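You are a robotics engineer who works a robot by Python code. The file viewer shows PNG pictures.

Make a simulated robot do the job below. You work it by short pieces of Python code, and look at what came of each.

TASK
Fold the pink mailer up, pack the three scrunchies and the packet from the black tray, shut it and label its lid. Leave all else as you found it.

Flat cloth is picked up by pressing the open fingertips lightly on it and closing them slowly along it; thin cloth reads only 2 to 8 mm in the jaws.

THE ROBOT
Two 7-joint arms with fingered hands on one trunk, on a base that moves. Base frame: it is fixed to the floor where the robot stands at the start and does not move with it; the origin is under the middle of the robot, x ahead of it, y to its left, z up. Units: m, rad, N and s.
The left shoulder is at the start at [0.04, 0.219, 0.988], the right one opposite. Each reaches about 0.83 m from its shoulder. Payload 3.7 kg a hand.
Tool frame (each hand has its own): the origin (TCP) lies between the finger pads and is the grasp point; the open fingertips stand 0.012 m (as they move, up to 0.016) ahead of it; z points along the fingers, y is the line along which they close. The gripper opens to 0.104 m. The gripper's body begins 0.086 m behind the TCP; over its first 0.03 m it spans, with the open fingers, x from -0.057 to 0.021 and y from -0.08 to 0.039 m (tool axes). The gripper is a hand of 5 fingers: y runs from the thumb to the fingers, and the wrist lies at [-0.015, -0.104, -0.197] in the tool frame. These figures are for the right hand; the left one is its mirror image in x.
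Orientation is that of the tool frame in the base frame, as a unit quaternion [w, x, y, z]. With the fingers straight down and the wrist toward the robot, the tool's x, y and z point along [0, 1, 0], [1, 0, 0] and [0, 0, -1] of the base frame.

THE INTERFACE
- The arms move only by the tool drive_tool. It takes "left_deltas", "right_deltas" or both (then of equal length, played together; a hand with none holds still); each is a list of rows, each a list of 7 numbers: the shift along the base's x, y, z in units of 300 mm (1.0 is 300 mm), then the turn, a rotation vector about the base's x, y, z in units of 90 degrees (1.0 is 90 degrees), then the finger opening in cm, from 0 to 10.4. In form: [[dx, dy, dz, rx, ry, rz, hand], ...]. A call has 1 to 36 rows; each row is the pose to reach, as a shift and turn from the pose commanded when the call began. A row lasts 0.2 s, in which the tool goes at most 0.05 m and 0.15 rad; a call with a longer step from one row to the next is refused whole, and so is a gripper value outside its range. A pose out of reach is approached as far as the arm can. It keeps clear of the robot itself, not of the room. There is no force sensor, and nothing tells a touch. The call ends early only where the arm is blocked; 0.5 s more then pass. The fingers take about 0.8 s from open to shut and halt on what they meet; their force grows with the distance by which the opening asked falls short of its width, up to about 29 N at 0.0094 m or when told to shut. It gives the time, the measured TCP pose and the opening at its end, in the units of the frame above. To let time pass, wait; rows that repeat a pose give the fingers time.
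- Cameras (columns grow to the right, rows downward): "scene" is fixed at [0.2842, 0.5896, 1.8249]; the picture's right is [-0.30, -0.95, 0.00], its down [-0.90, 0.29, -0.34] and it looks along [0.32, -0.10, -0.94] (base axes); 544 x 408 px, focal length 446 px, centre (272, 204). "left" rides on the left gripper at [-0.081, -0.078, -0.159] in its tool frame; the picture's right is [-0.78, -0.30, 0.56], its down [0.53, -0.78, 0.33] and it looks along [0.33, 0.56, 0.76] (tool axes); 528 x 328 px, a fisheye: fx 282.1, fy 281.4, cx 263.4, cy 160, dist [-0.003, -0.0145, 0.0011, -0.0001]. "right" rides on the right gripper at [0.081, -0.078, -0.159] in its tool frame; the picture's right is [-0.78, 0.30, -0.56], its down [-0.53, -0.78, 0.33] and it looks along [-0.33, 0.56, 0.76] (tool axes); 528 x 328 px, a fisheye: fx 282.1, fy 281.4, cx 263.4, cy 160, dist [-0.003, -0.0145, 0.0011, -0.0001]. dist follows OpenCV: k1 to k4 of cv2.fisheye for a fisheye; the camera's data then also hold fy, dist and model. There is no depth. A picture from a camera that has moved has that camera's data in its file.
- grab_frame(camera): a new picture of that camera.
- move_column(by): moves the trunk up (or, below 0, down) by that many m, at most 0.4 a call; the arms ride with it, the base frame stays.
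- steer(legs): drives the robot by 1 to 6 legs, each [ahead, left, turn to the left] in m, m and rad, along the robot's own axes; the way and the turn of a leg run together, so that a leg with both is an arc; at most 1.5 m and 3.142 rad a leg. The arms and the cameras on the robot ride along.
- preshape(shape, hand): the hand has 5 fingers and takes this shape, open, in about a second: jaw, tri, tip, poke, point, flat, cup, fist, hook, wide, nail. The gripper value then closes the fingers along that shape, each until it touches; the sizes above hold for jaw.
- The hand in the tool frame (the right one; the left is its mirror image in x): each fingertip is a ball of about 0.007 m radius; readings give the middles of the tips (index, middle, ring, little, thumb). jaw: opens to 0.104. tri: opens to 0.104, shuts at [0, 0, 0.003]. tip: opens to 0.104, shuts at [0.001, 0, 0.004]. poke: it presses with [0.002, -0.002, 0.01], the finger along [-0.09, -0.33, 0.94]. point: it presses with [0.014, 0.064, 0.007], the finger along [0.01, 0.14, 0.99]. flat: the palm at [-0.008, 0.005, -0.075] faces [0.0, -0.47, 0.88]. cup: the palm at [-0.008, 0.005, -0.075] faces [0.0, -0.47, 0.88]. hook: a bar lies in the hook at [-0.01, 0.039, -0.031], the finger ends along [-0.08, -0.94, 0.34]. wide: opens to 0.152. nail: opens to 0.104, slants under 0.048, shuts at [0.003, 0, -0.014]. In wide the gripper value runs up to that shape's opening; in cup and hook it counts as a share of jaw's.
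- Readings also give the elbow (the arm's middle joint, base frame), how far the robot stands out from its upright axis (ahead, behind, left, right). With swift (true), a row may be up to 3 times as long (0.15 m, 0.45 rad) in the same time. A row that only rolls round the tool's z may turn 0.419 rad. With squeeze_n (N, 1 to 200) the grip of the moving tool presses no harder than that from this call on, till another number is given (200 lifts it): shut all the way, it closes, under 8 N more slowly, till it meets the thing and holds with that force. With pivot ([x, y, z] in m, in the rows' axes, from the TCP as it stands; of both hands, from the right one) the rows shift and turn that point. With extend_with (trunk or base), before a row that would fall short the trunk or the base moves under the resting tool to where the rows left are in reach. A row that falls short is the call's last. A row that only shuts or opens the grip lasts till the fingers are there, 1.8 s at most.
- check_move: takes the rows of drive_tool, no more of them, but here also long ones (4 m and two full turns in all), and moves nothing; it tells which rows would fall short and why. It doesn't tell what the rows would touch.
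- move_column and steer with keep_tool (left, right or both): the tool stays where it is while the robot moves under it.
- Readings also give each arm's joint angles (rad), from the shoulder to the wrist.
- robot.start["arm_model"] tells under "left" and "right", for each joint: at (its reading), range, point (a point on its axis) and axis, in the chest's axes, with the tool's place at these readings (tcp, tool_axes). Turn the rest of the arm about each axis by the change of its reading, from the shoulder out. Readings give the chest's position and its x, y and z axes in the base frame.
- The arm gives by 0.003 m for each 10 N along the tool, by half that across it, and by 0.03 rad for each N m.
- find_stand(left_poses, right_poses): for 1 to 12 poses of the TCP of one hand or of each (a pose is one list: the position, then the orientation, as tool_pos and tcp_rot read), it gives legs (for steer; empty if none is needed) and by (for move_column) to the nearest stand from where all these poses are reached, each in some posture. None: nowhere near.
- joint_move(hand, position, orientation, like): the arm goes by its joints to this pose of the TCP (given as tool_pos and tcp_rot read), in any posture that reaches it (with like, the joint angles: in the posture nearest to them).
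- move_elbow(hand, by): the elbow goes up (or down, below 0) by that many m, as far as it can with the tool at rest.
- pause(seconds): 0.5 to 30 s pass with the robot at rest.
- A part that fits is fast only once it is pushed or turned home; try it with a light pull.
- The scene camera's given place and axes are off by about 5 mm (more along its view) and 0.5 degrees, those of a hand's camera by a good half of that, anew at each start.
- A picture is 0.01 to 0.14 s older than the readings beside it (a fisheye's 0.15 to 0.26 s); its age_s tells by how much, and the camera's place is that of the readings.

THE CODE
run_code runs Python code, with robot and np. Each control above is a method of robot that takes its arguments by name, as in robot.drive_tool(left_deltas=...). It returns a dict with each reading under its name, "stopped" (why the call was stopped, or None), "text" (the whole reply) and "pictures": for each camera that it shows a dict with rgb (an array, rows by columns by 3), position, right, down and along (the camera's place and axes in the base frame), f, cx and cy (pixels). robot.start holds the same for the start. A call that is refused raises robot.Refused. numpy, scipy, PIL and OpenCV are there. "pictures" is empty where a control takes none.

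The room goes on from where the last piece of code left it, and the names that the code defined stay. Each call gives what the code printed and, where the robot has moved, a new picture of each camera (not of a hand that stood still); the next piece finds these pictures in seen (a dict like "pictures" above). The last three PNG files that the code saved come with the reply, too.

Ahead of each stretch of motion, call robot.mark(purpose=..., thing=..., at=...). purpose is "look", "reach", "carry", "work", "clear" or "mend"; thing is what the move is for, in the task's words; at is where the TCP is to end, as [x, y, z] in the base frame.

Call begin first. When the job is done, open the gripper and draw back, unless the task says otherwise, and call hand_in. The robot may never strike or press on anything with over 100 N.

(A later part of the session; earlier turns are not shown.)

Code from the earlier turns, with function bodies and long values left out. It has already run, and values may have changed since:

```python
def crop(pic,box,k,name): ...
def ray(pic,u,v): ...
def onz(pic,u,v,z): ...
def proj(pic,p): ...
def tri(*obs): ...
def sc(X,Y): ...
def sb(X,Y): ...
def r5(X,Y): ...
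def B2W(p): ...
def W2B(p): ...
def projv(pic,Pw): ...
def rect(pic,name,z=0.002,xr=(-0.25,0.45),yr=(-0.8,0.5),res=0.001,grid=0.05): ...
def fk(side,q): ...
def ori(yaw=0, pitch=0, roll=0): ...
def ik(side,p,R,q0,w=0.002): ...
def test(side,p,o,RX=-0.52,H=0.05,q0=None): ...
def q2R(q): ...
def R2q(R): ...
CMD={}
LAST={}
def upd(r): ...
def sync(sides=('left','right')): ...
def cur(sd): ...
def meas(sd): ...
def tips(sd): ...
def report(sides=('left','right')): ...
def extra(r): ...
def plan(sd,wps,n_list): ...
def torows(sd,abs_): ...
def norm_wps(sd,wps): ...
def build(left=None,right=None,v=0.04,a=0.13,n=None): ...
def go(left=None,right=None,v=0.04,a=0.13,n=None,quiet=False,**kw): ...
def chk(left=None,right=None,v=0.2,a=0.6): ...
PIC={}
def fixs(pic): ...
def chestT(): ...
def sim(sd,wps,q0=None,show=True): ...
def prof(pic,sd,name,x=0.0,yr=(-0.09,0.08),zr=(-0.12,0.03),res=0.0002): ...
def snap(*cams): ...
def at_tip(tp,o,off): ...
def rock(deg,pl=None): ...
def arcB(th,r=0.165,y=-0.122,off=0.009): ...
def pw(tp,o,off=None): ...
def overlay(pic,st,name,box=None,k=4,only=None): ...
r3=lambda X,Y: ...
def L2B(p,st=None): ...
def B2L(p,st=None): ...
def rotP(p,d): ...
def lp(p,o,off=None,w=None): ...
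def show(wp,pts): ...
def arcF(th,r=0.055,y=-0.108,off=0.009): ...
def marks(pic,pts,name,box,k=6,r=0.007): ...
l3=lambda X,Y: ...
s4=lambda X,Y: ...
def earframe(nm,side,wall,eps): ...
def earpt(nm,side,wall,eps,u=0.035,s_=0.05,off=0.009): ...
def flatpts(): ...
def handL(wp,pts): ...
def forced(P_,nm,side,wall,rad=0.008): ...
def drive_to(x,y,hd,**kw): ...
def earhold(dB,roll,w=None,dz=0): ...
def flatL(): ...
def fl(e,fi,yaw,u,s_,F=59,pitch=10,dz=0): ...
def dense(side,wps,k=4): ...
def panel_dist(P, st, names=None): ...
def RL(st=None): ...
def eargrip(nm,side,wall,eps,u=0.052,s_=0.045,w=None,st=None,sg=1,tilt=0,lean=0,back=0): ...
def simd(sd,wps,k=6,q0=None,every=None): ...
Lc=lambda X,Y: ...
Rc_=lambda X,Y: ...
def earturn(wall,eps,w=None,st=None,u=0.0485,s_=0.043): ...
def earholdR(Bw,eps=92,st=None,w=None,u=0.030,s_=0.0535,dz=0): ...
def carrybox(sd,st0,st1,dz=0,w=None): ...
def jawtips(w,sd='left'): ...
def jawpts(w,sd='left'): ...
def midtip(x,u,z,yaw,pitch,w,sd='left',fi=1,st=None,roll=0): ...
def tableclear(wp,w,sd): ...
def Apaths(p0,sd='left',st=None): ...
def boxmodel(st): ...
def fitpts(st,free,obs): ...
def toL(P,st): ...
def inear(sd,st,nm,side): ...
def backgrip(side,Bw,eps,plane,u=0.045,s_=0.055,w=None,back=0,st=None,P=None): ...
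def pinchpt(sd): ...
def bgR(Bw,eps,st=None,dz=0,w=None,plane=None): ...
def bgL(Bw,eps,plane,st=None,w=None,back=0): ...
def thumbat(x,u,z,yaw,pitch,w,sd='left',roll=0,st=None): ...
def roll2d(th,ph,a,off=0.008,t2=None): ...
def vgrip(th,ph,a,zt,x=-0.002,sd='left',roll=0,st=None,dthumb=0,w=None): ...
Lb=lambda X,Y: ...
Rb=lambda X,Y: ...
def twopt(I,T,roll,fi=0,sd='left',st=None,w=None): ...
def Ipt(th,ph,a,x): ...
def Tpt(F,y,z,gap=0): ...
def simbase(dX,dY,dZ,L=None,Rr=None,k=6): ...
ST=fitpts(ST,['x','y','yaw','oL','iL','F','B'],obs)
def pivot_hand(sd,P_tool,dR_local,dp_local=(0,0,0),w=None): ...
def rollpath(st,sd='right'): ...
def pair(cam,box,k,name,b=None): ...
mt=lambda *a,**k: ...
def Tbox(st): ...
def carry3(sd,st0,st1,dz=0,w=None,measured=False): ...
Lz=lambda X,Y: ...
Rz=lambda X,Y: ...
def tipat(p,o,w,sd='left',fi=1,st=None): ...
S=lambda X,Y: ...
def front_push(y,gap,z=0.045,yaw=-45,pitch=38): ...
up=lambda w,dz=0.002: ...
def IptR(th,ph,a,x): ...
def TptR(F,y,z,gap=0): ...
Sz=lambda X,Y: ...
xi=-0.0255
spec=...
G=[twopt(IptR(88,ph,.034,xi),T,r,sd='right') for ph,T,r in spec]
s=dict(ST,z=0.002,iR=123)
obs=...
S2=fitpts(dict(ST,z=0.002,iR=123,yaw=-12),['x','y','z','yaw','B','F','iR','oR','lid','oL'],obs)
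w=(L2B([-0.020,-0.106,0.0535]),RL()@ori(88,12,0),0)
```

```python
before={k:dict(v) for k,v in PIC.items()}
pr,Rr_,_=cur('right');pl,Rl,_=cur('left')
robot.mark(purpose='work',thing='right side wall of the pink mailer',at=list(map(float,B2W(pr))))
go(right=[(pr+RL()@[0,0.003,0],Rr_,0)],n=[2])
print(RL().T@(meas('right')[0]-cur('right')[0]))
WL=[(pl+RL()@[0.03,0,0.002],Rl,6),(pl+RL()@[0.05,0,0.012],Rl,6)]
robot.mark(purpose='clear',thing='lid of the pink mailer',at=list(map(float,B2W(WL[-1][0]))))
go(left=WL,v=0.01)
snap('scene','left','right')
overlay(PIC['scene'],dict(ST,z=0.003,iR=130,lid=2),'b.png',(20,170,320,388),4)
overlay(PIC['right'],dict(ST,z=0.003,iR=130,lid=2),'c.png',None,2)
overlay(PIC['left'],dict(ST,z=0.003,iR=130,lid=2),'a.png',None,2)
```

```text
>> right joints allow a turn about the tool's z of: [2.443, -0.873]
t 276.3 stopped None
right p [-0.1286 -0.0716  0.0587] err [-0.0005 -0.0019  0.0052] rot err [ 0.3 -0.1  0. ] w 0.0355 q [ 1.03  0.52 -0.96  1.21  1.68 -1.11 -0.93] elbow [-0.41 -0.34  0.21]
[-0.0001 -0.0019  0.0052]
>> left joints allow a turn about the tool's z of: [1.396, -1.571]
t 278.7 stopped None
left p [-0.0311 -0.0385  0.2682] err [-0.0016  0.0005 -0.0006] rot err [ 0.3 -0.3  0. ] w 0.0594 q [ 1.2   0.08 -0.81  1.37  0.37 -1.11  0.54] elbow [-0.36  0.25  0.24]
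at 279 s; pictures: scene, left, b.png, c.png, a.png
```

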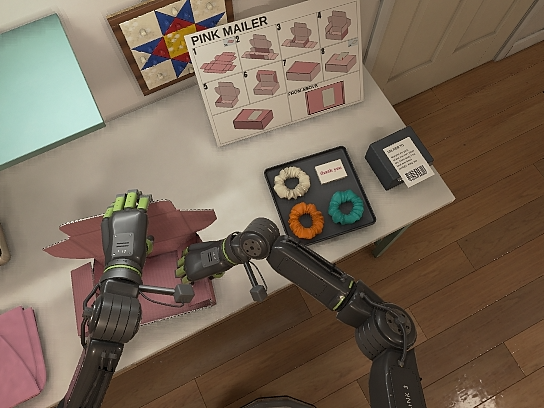

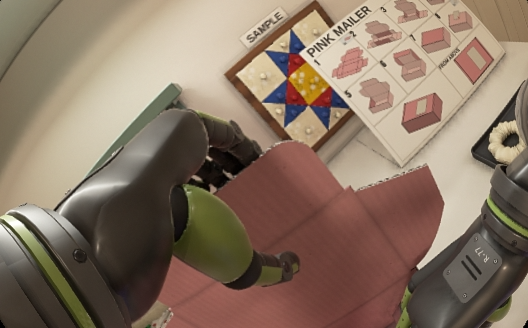

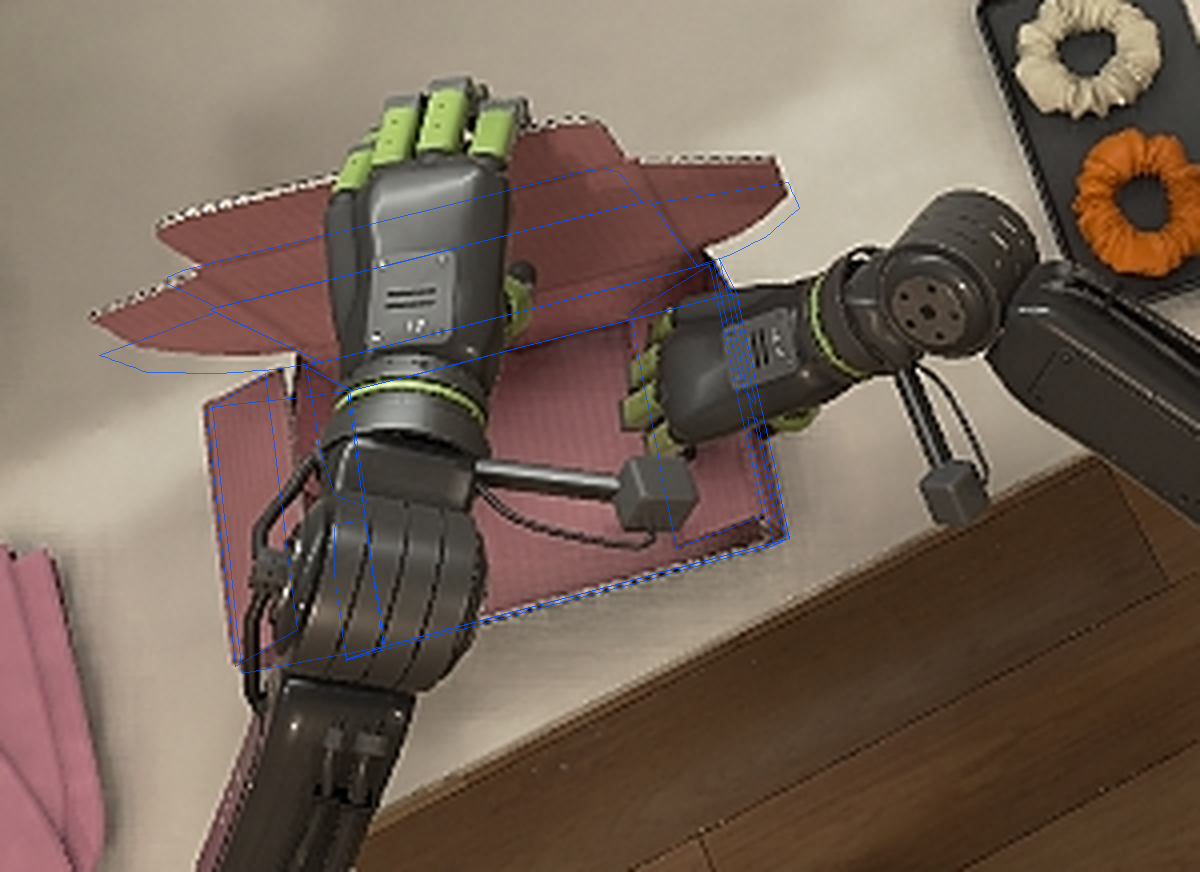

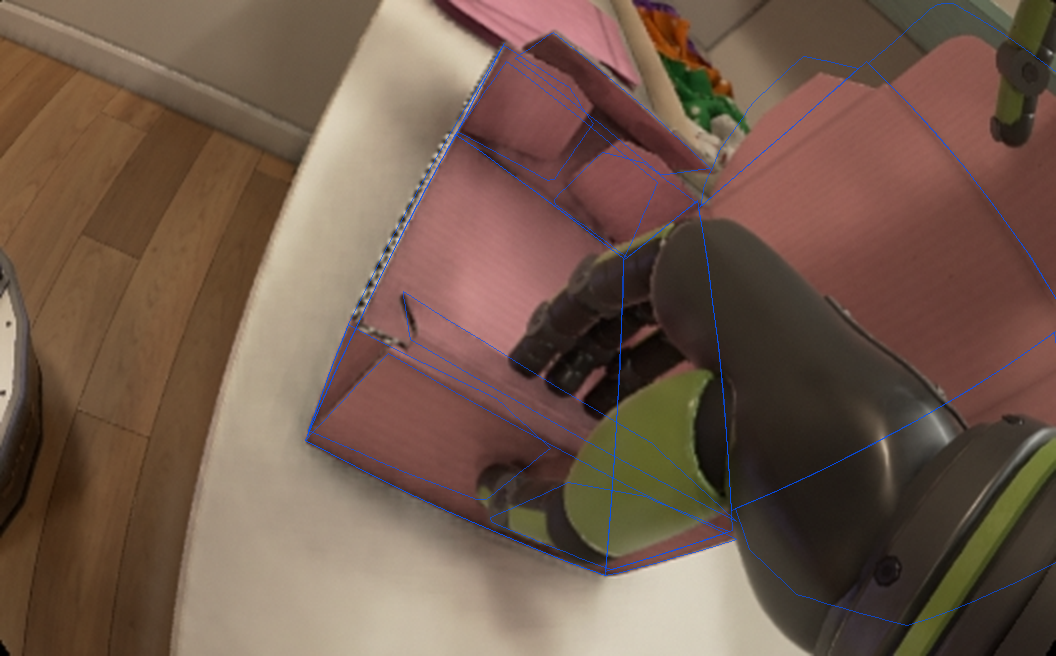

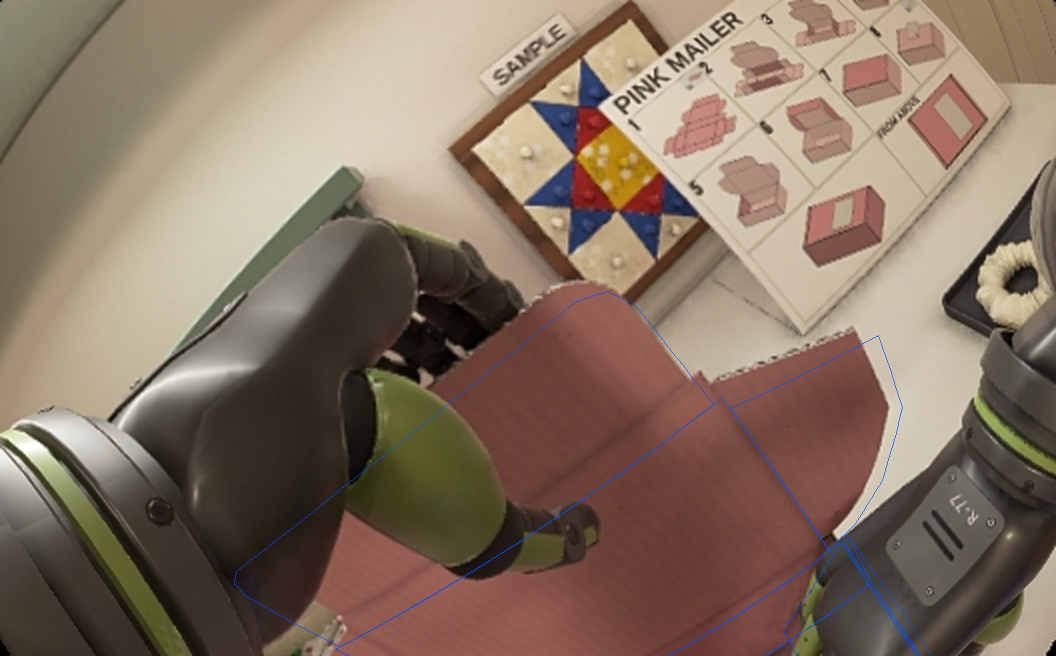

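```python
obs=[(*S(90,316),'dL',4),(*S(204,405),'oL',2),(*S(704,252),'B',3),(*S(298,352),'B',2),(*S(777,543),'F',3),(*S(629,158),'lid',3),(*S(193,268),'lid',2),
(*Lc(699,371),'lid',3),(*Lc(343,618),'lid',2),(*Lc(832,535),'B',3),
(*Rc_(307,440),'oR',0),(*Rc_(354,320),'F',3),(*Rc_(390,345),'oR',3),(*Rc_(403,293),'iR',3),(*Rc_(610,577),'oR',1),(*Rc_(502,45),'F',2),(*Rc_(888,83),'lid',2),(*Rc_(709,199),'B',2)]
S2=fitpts(dict(ST,z=0.003,iR=130,B=87,lid=2),['x','y','yaw','B','F','iR','oR','lid'],obs)
print(B2L(tips('left'),S2).round(4),B2L(boxmodel(S2)['tuck'][4:6],S2).round(4))
crop(PIC['scene'],(180,215,225,260),16,'a.png')
```

```text
{'x': -0.0867, 'y': 0.0282, 'yaw': -11.7924, 'B': 85.0353, 'F': 80.2212, 'iR': 130.604, 'oR': 90.2886, 'lid': 2.445} res [ 0.8  1.1  1.4  0.9  0.9 -0.4  0.8  0.5 -1.2  0.5  2.1  0.2  2.1  0.  -1.3  0.3 -2.1 -0.4  0.8 -0.6  0.2 -0.6 -0.4  0.2  1.7  0.6 -0.2 -0.2 -1.9
 -1.9  1.5 -0.8 -2.   1.9 -2.4  3.7]
[[ 0.1    -0.0654  0.2828]
 [ 0.1036 -0.0486  0.2834]
 [ 0.106  -0.0328  0.2872]
 [ 0.104  -0.0179  0.2988]
 [ 0.0369 -0.0481  0.2465]] [[ 0.0925  0.091   0.296 ]
 [ 0.0925 -0.091   0.296 ]]
at 279 s; pictures: a.png
```

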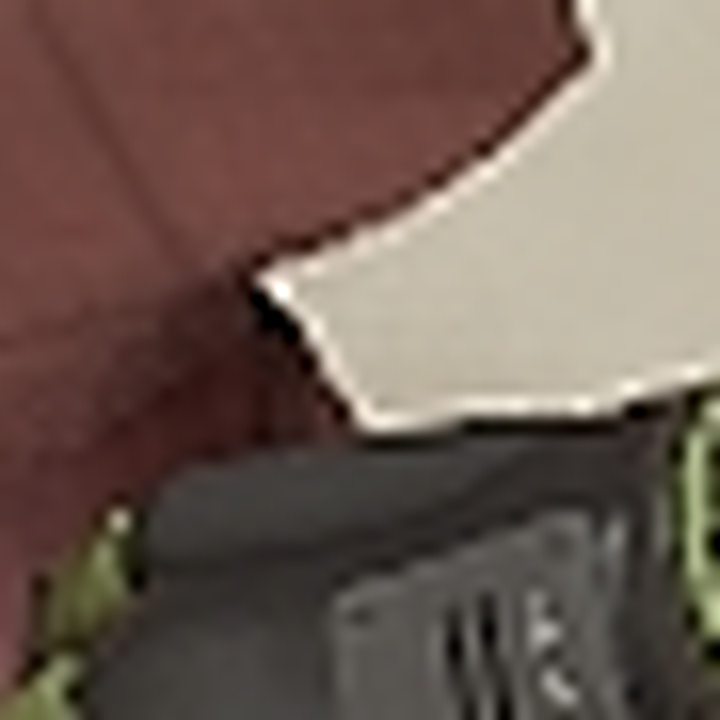

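```python
ST.update(S2,z=0)
pl,Rl,_=cur('left')
WL=[(pl+RL()@[0.022,0,0.0],Rl,6)]
robot.mark(purpose='clear',thing='lid of the pink mailer',at=list(map(float,B2W(WL[-1][0]))))
go(left=WL,v=0.007)
snap('scene','left','right')
overlay(PIC['scene'],dict(ST,z=0.003),'b.png',(20,170,320,388),4)
overlay(PIC['right'],dict(ST,z=0.003),'c.png',None,2)
```

```text
>> left joints allow a turn about the tool's z of: [1.222, -1.396]
t 279.9 stopped None
left p [-0.0094 -0.0428  0.2686] err [-0.0014  0.0007 -0.0002] rot err [ 0.3 -0.3  0. ] w 0.0596 q [ 1.23  0.04 -0.81  1.25  0.38 -1.04  0.5 ] elbow [-0.35  0.24  0.25]
at 280 s; pictures: scene, left, b.png, c.png
```

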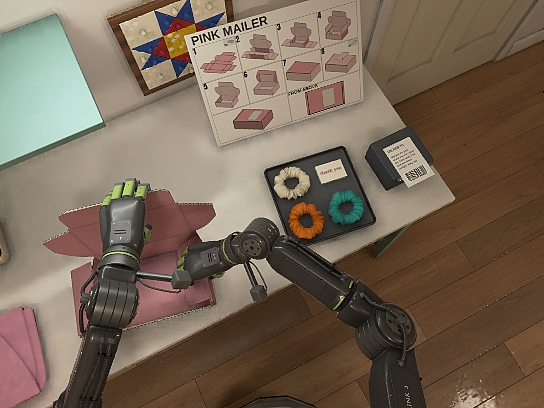

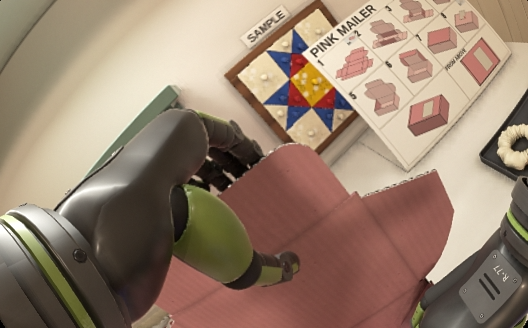

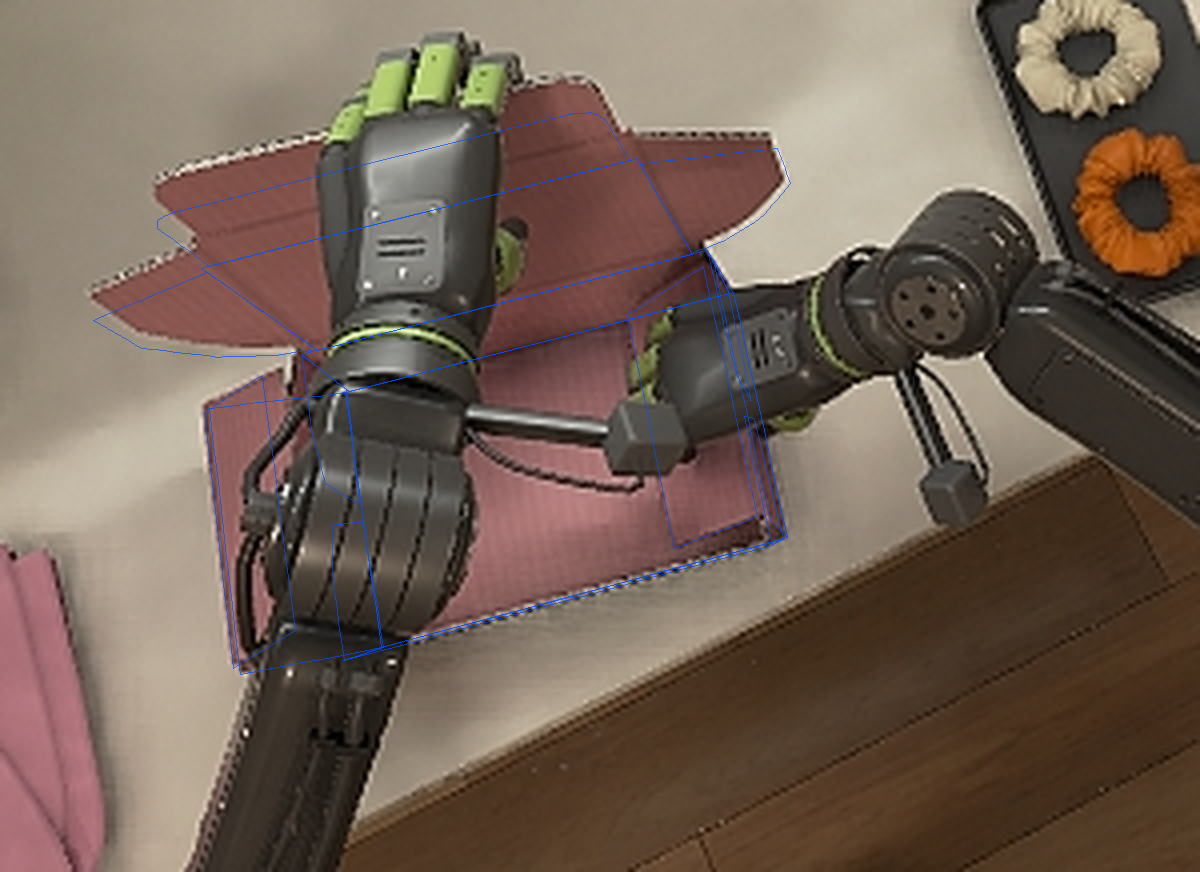

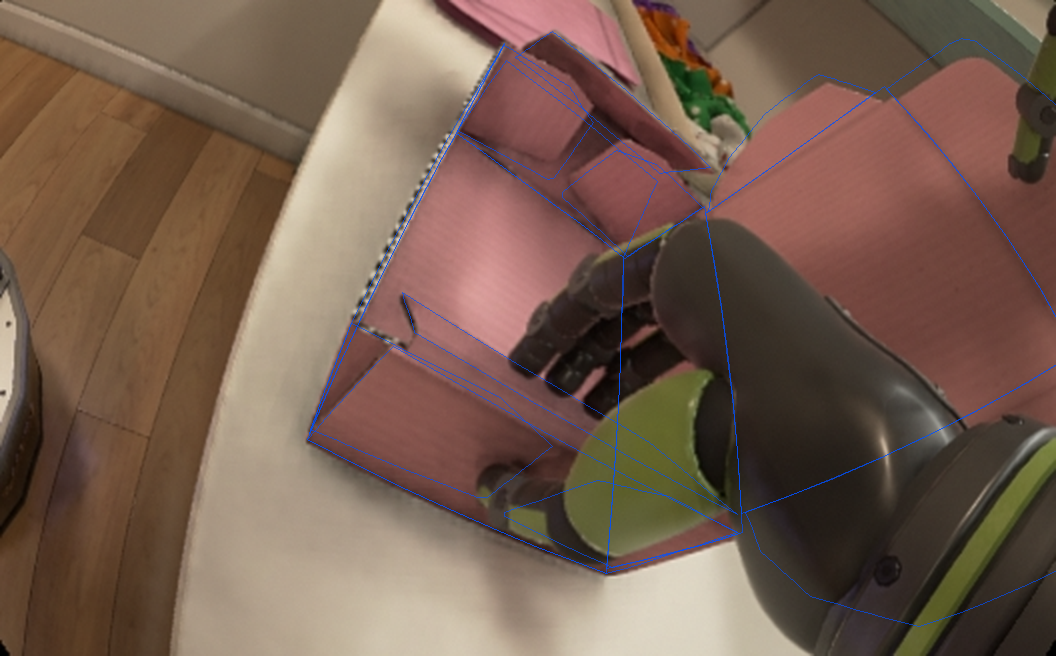

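```python
crop(PIC['left'],(0,0,528,328),2,'a.png')
obs=[(*S(90,294),'dL',4),(*S(703,246),'B',3),(*S(296,347),'B',2),(*S(628,131),'lid',3),(*S(194,243),'lid',2),(PIC['left'],355,192,'lid',3),(*Rc_(893,97),'lid',2),(*Rc_(714,203),'B',2),(*Rc_(826,83),'dL',4)]
S2=fitpts(dict(ST,z=0.003),['B','lid'],obs)
print(B2L(tips('left'),S2).round(4),B2L(boxmodel(S2)['tuck'][4:6],S2).round(4))
```

```text
{'B': 82.4531, 'lid': 1.3788} res [ 0.5  1.6  0.9 -0.2  1.2  0.4  1.2  1.3  1.4  0.3 -1.6  1.8 -0.   2.7 -3.4  3.3 -0.1  1.3]
[[ 0.1221 -0.0652  0.2832]
 [ 0.1257 -0.0484  0.2838]
 [ 0.1281 -0.0325  0.2876]
 [ 0.1261 -0.0177  0.2992]
 [ 0.059  -0.0478  0.2469]] [[ 0.1097  0.091   0.2946]
 [ 0.1097 -0.091   0.2946]]
at 280 s; pictures: a.png
```

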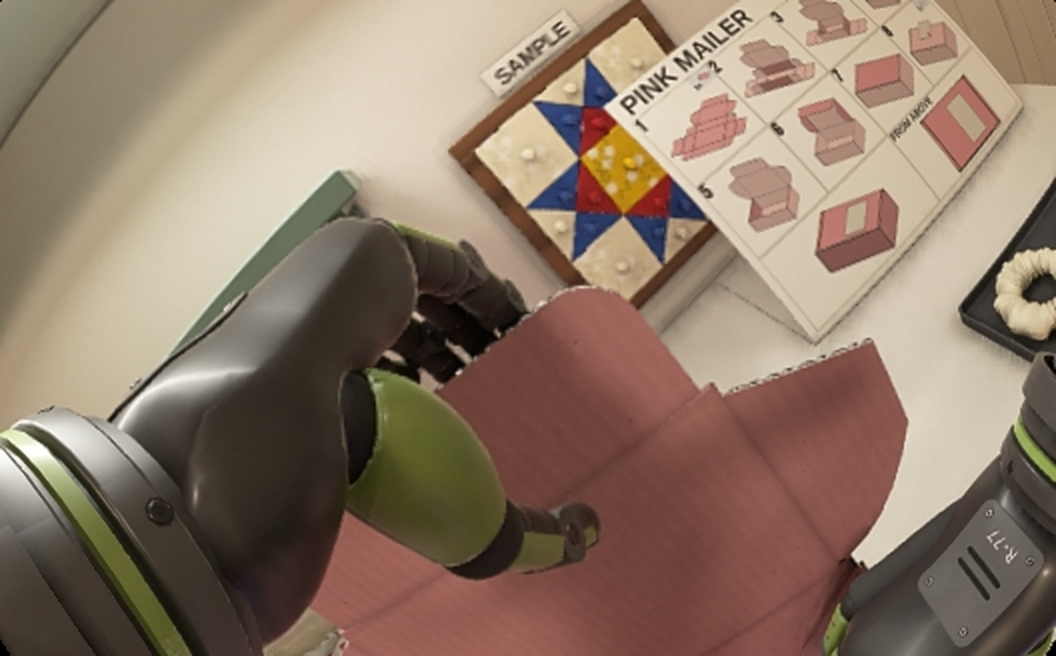

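```python
ST.update(B=82.4,lid=1.4)
pl,Rl,_=cur('left')
WL=[(pl+RL()@[-0.004,0.005,0.036],Rl,7),lp((0.015,0.01,0.30),(-6,26,0),w=8.5),lp((-0.03,0.10,0.19),(6,13,0),w=10.4)]
simd('left',WL)
for w in dense('left',[cur('left')]+WL,3):
    P,Rd=jawpts(8.5,'left');Q=w[0]+P@w[1].T;print(panel_dist(B2L(Q),dict(ST,z=0.003),['tuck','lid','dL','iL']))
```

```text
left [-0.011 -0.038  0.305] [ 1.29  0.05 -0.78  1.25  0.43 -1.1   0.48] e 0.0 elb [-0.35  0.24  0.27] wr [-0.18  0.05  0.42]
left [-0.07   0.035  0.3  ] [ 1.2   0.24 -0.73  1.63  0.46 -1.38  0.57] e 0.0 elb [-0.36  0.3   0.25] wr [-0.24  0.1   0.43]
left [-0.096  0.132  0.19 ] [ 1.01  0.42 -0.72  1.74  0.46 -1.51  0.66] e 0.0 elb [-0.4   0.35  0.2 ] wr [-0.24  0.16  0.36]
{'lid': (0.06, 28), 'dL': (0.163, 21), 'tuck': (0.025, 0), 'iL': (0.236, 28)}
{'lid': (0.067, 28), 'dL': (0.167, 28), 'tuck': (0.03, 0), 'iL': (0.243, 28)}
{'lid': (0.076, 28), 'dL': (0.169, 28), 'tuck': (0.038, 0), 'iL': (0.25, 28)}
{'lid': (0.096, 28), 'dL': (0.158, 21), 'tuck': (0.029, 7), 'iL': (0.237, 28)}
{'lid': (0.095, 7), 'dL': (0.143, 14), 'tuck': (0.035, 7), 'iL': (0.225, 28)}
{'lid': (0.1, 7), 'dL': (0.133, 14), 'tuck': (0.053, 7), 'iL': (0.214, 28)}
{'lid': (0.075, 7), 'dL': (0.092, 14), 'tuck': (0.06, 7), 'iL': (0.171, 28)}
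{'lid': (0.07, 0), 'dL': (0.073, 14), 'tuck': (0.07, 0), 'iL': (0.129, 28)}
{'lid': (0.08, 0), 'dL': (0.08, 0), 'tuck': (0.083, 3), 'iL': (0.088, 28)}
at 280 s; pictures: none, as the robot has not moved
```

```python
robot.mark(purpose='reach',thing='front wall and back left ear of the pink mailer',at=list(map(float,B2W(WL[-1][0]))))
go(left=WL,v=[0.025,0.04,0.04],quiet=True)
r=robot.preshape(shape='wide',hand='left');upd(r);extra(r);CMD['left'][2]=15.2
print(LAST['left_width'],LAST['left_fingertips'])
report()
snap('scene','left','right')
print(B2L(tips('left')).round(4))
s=dict(ST,z=0.003)
overlay(PIC['scene'],s,'a.png',(20,170,320,388),4)
overlay(PIC['left'],s,'b.png',None,2)
overlay(PIC['right'],s,'c.png',(200,0,420,160),5)
```

```text
>> left joints allow a turn about the tool's z of: [2.269, -0.873]
0.1501 [[-0.0061, 0.0819, -0.013], [0.0108, 0.0807, -0.012], [0.0276, 0.0787, -0.0125], [0.0434, 0.0724, -0.0327], [-0.0014, -0.0829, -0.0141]]
t 283.1 stopped None
left p [-0.0988  0.133   0.188 ] err [-0.0032  0.0008 -0.002 ] rot err [ 0.2 -0.1 -0. ] w 0.1501 q [ 1.    0.41 -0.72  1.75  0.45 -1.52  0.66] elbow [-0.4   0.35  0.2 ]
right p [-0.1279 -0.0698  0.0584] err [ 0.0002 -0.0001  0.0049] rot err [0.1 0.  0.1] w 0.0343 q [ 1.03  0.51 -0.96  1.21  1.68 -1.11 -0.94] elbow [-0.41 -0.34  0.21]
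[[ 0.0438  0.1019  0.2192]
 [ 0.0411  0.1187  0.218 ]
 [ 0.0373  0.1351  0.2181]
 [ 0.025   0.1497  0.2364]
 [-0.1166  0.09    0.183 ]]
at 283 s; pictures: scene, left, a.png, b.png, c.png
```

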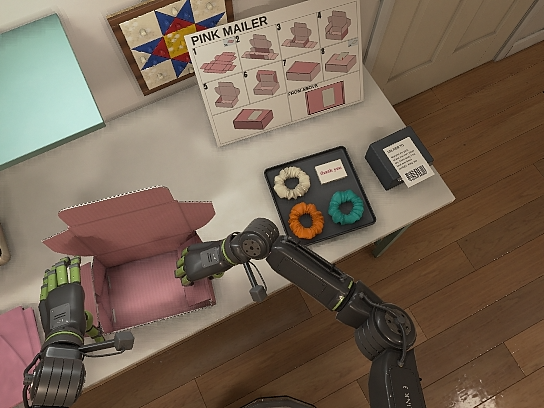

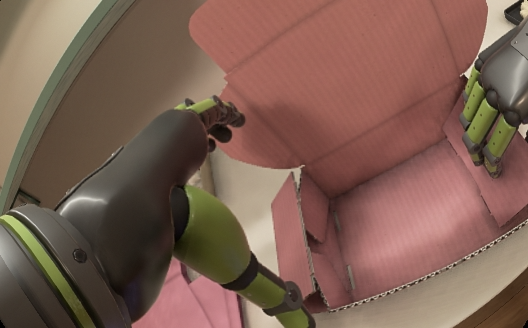

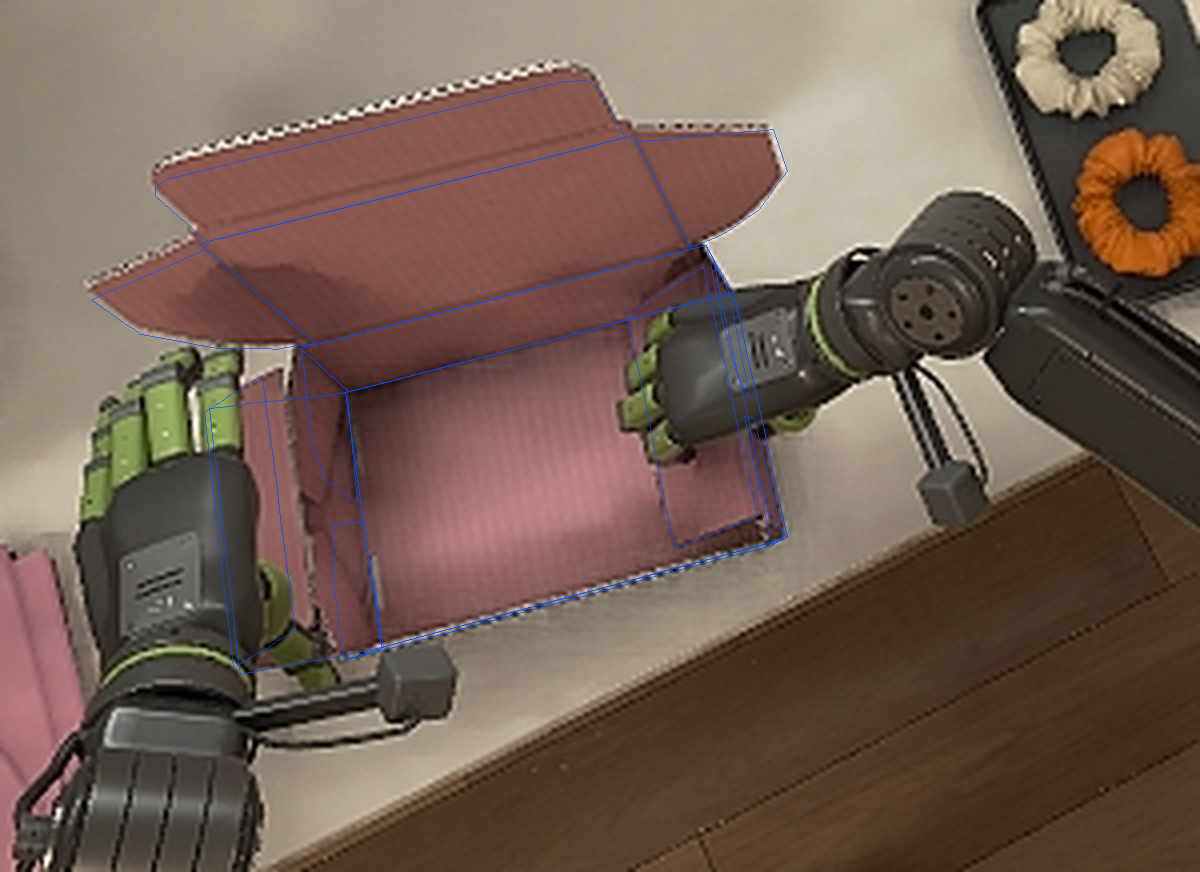

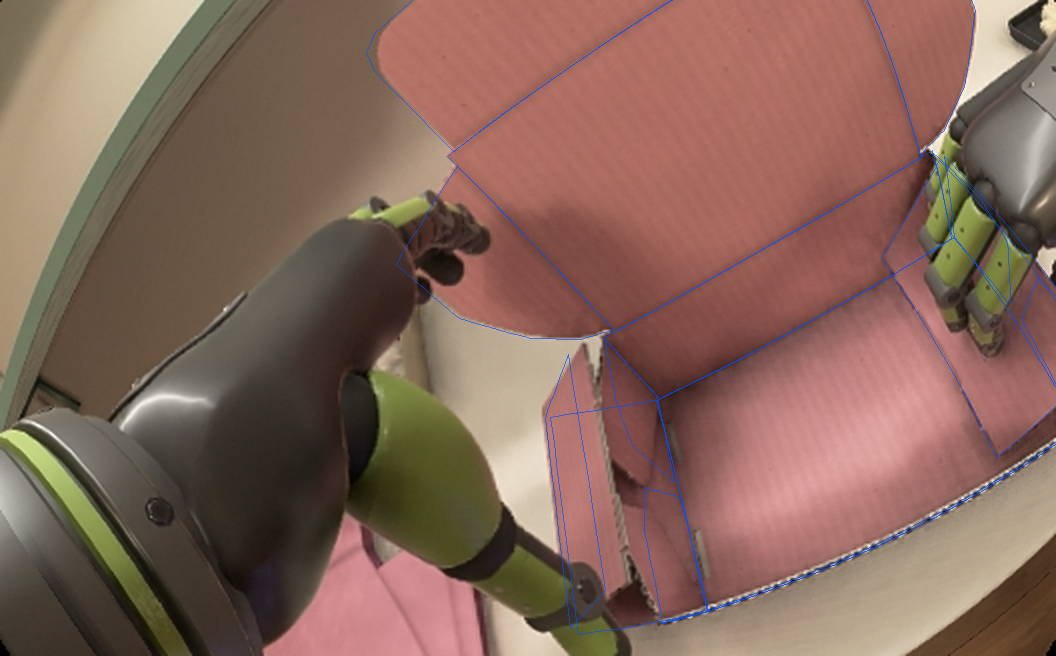

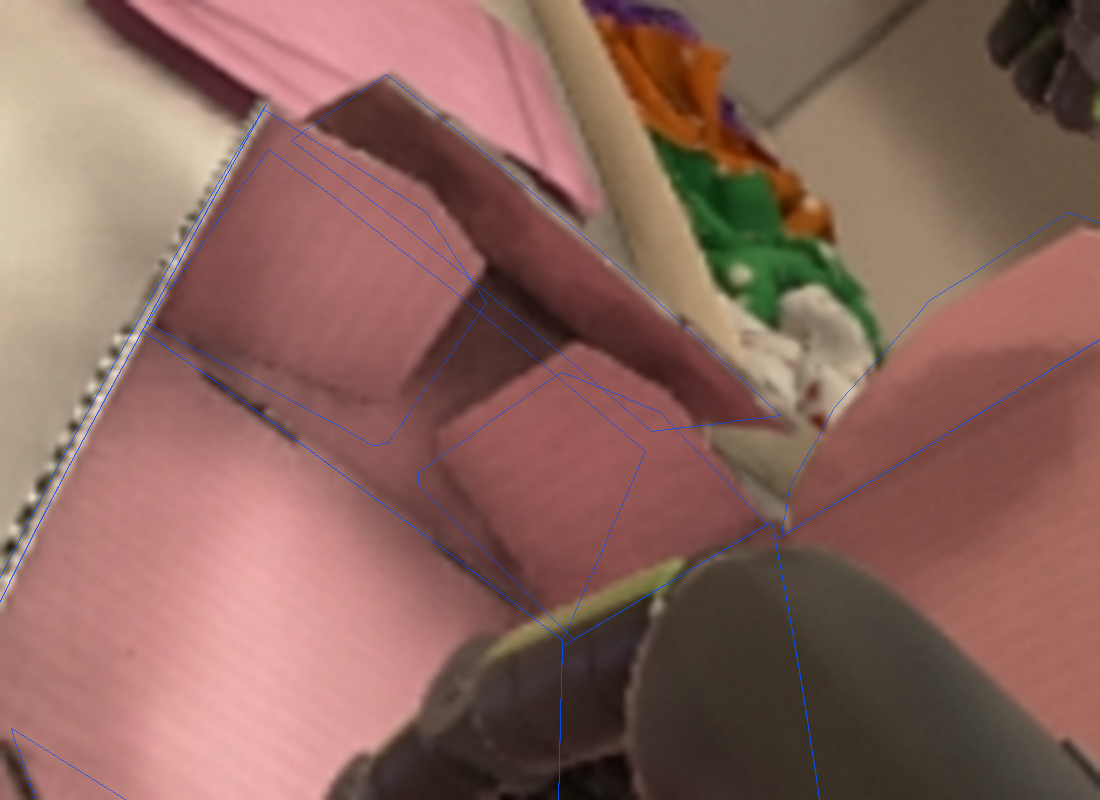

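```python
crop(PIC['left'],(265,155,375,325),7,'b.png')
crop(PIC['scene'],(80,248,125,340),12,'a.png')
```

```text
at 283 s; pictures: b.png, a.png
```

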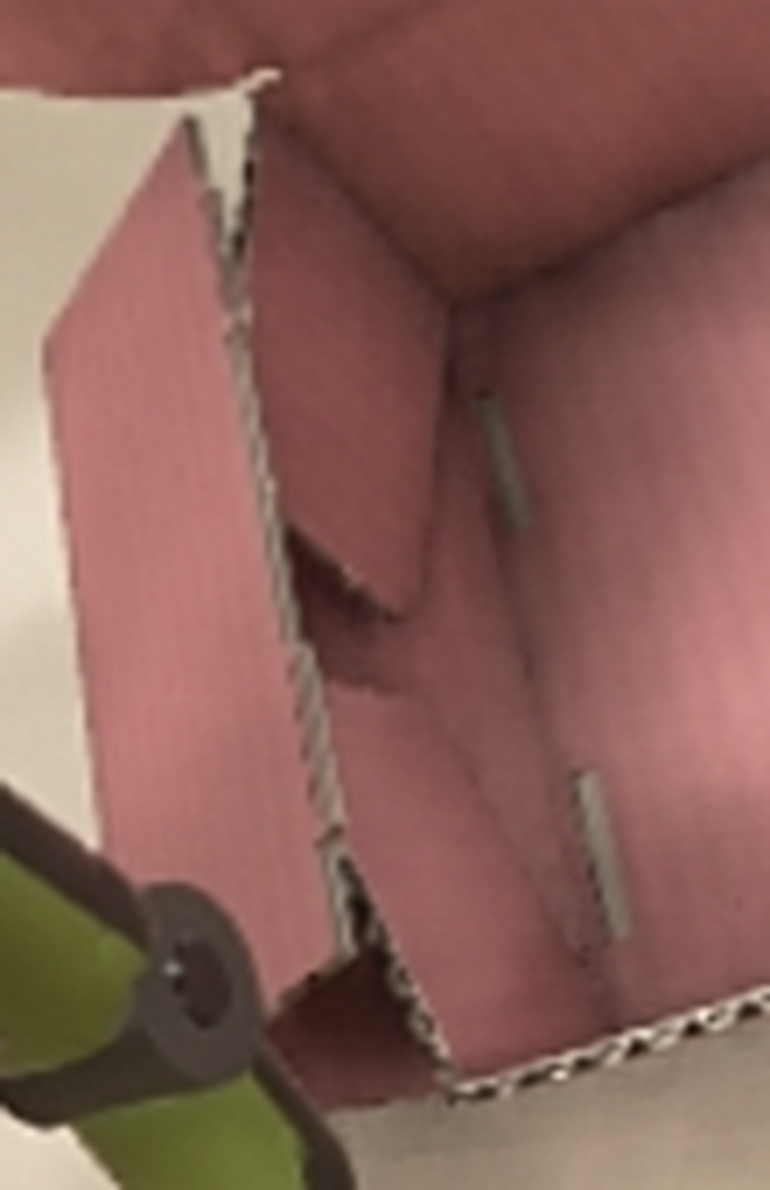

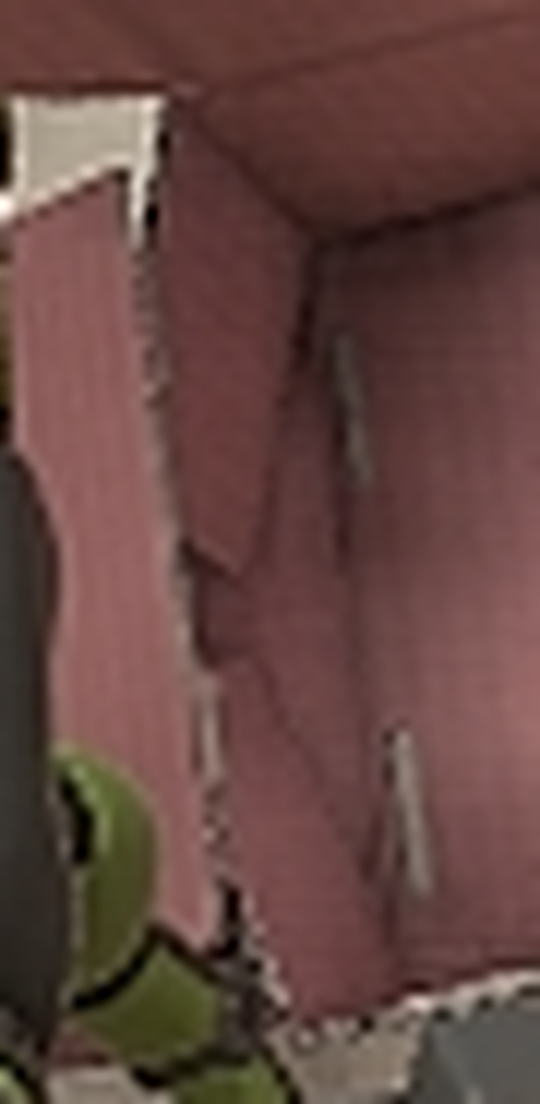

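```python
snap('scene','left','right')
print(ST)
print(CMD)
import inspect
```

```text
{'x': -0.0867, 'y': 0.0282, 'yaw': -11.7924, 'B': 82.4, 'lid': 1.4, 'dR': 0, 'F': 80.2212, 'eFR': 90, 'eBR': 90, 'eBL': 90, 'eFL': 92, 'oL': 30.1973, 'iL': 106.9097, 'rx': 0, 'z': 0, 'ry': 0, 'oR': 90.2886, 'iR': 130.604}
{'left': [array([0.5074, 0.8957, 0.949 ]), array([[-0.0577,  0.9727,  0.2246],
       [ 0.9983,  0.0562,  0.013 ],
       [ 0.    ,  0.225 , -0.9744]]), 15.2], 'right': [array([0.5073, 0.6912, 0.8125]), array([[-0.9964,  0.0833,  0.0177],
       [ 0.0852,  0.9746,  0.2072],
       [ 0.    ,  0.2079, -0.9781]]), 0.0]}
at 283 s; pictures: none, as the robot has not moved
```

```python
crop(PIC['scene'],(20,170,320,388),4,'s.png')
crop(PIC['left'],(0,0,528,328),2,'l.png')
crop(PIC['right'],(0,0,528,328),2,'r.png')
report(('left','right'))
```

```text
t 283.1 stopped None
left p [-0.0988  0.133   0.188 ] err [-0.0032  0.0008 -0.002 ] rot err [ 0.2 -0.1 -0. ] w 0.1501 q [ 1.    0.41 -0.72  1.75  0.45 -1.52  0.66] elbow [-0.4   0.35  0.2 ]
right p [-0.1279 -0.0698  0.0584] err [ 0.0002 -0.0001  0.0049] rot err [0.1 0.  0.1] w 0.0343 q [ 1.03  0.51 -0.96  1.21  1.68 -1.11 -0.94] elbow [-0.41 -0.34  0.21]
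at 283 s; pictures: s.png, l.png, r.png
```

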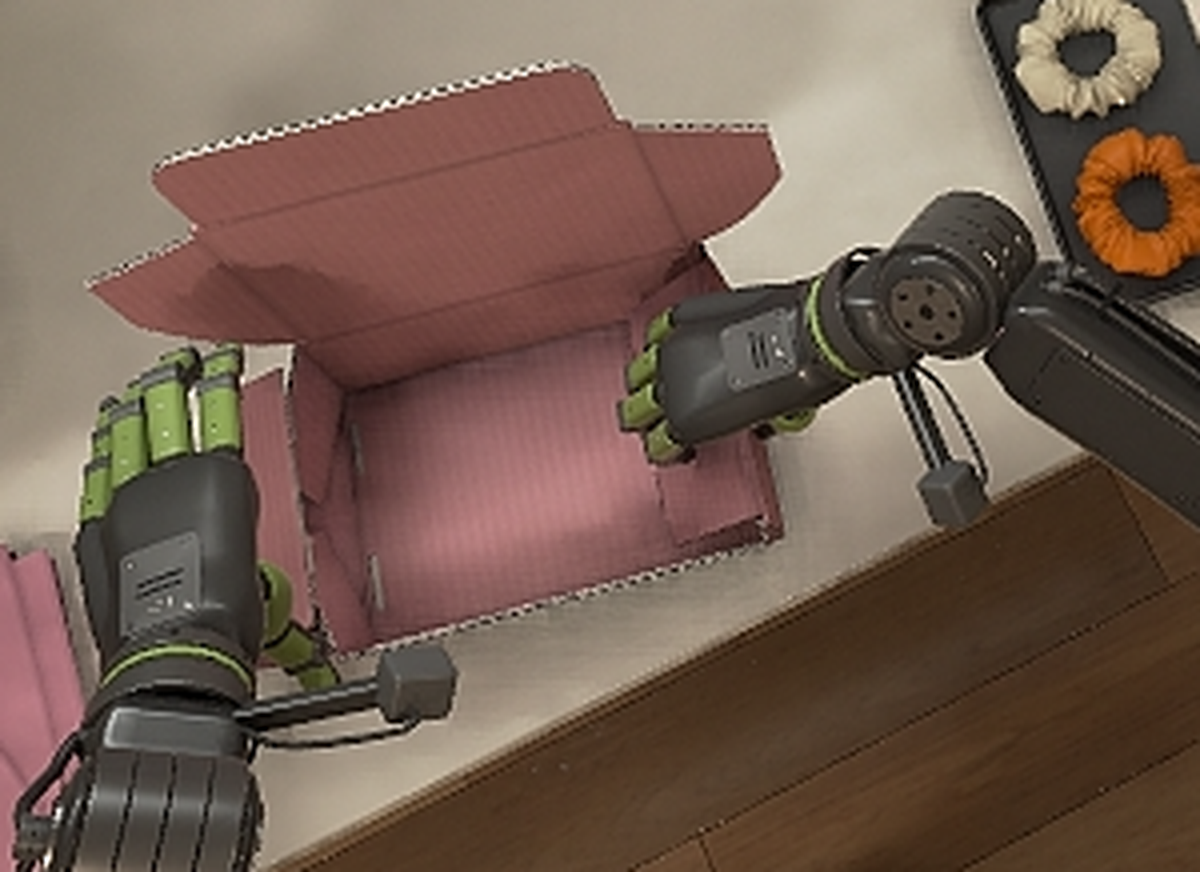

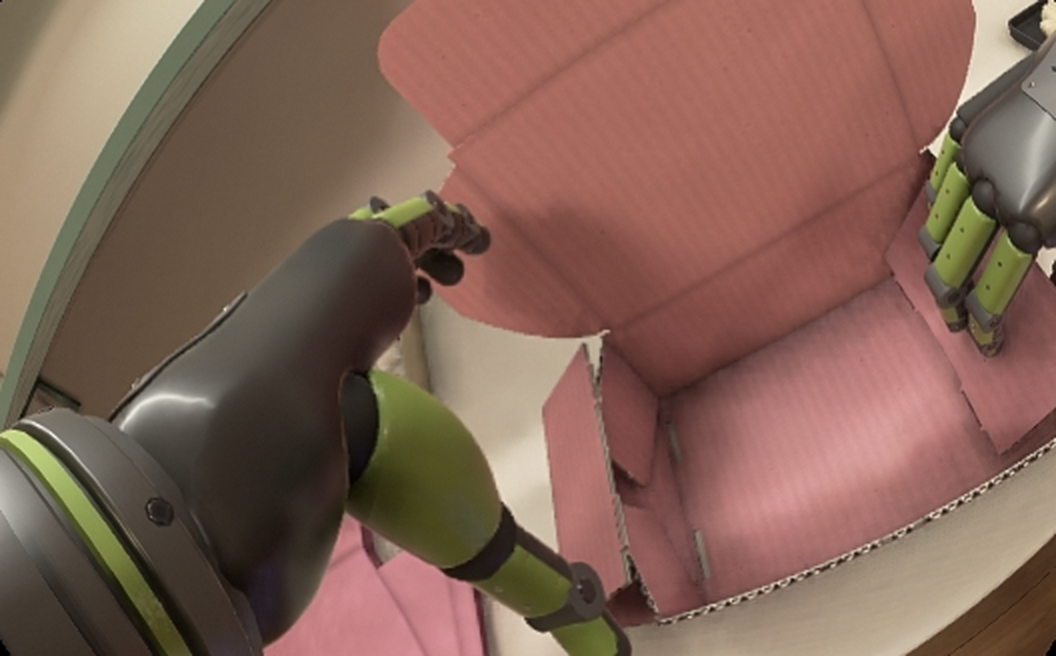

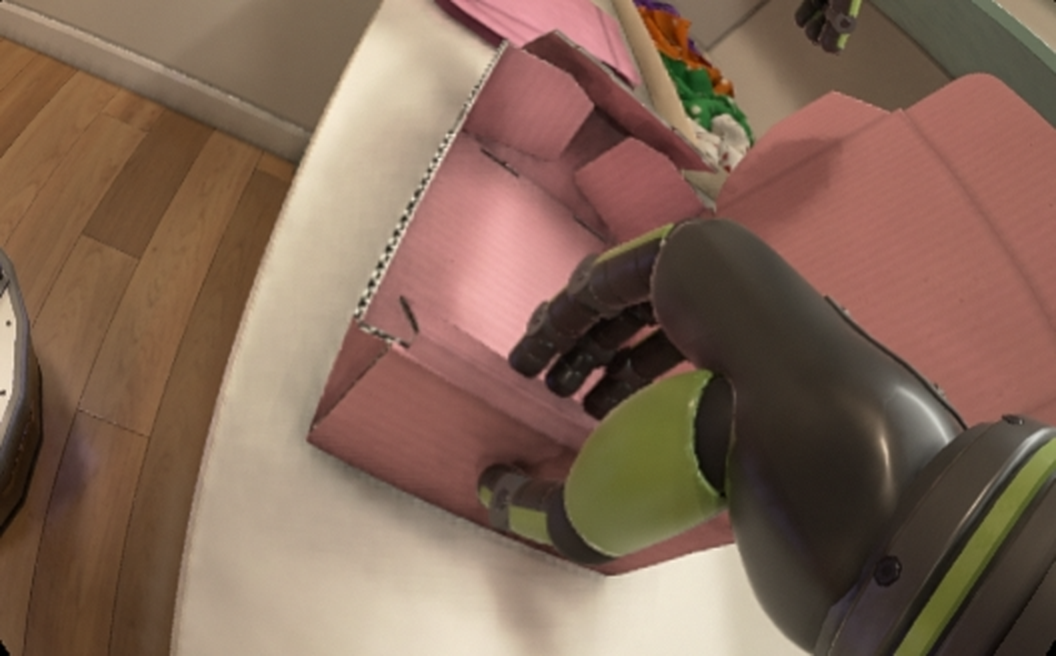

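```python
crop(PIC['left'],(265,155,365,325),7,'l.png')
crop(PIC['scene'],(80,248,130,342),12,'s.png')
crop(PIC['right'],(215,5,385,135),7,'r.png')
L7=lambda X,Y:(PIC['left'],265+X/7-0.5,155+Y/7-0.5)
S12=lambda X,Y:(PIC['scene'],80+X/12,248+Y/12)
def tl(*o):
    p,e=tri(*o);return B2L(W2B(p)).round(4),np.round(e,4)
print(tl(L7(186,115),S12(125,172)))
print(tl(L7(257,100),S12(170,105)))
print(tl(L7(408,618),S12(240,578)))
```

```text
(array([0.07  , 0.1204, 0.1009]), array([0.0005, 0.0005]))
(array([0.089 , 0.1193, 0.0747]), array([0.0008, 0.0008]))
(array([0.0113, 0.1377, 0.0161]), array([0.0012, 0.0012]))
at 283 s; pictures: l.png, s.png, r.png
```

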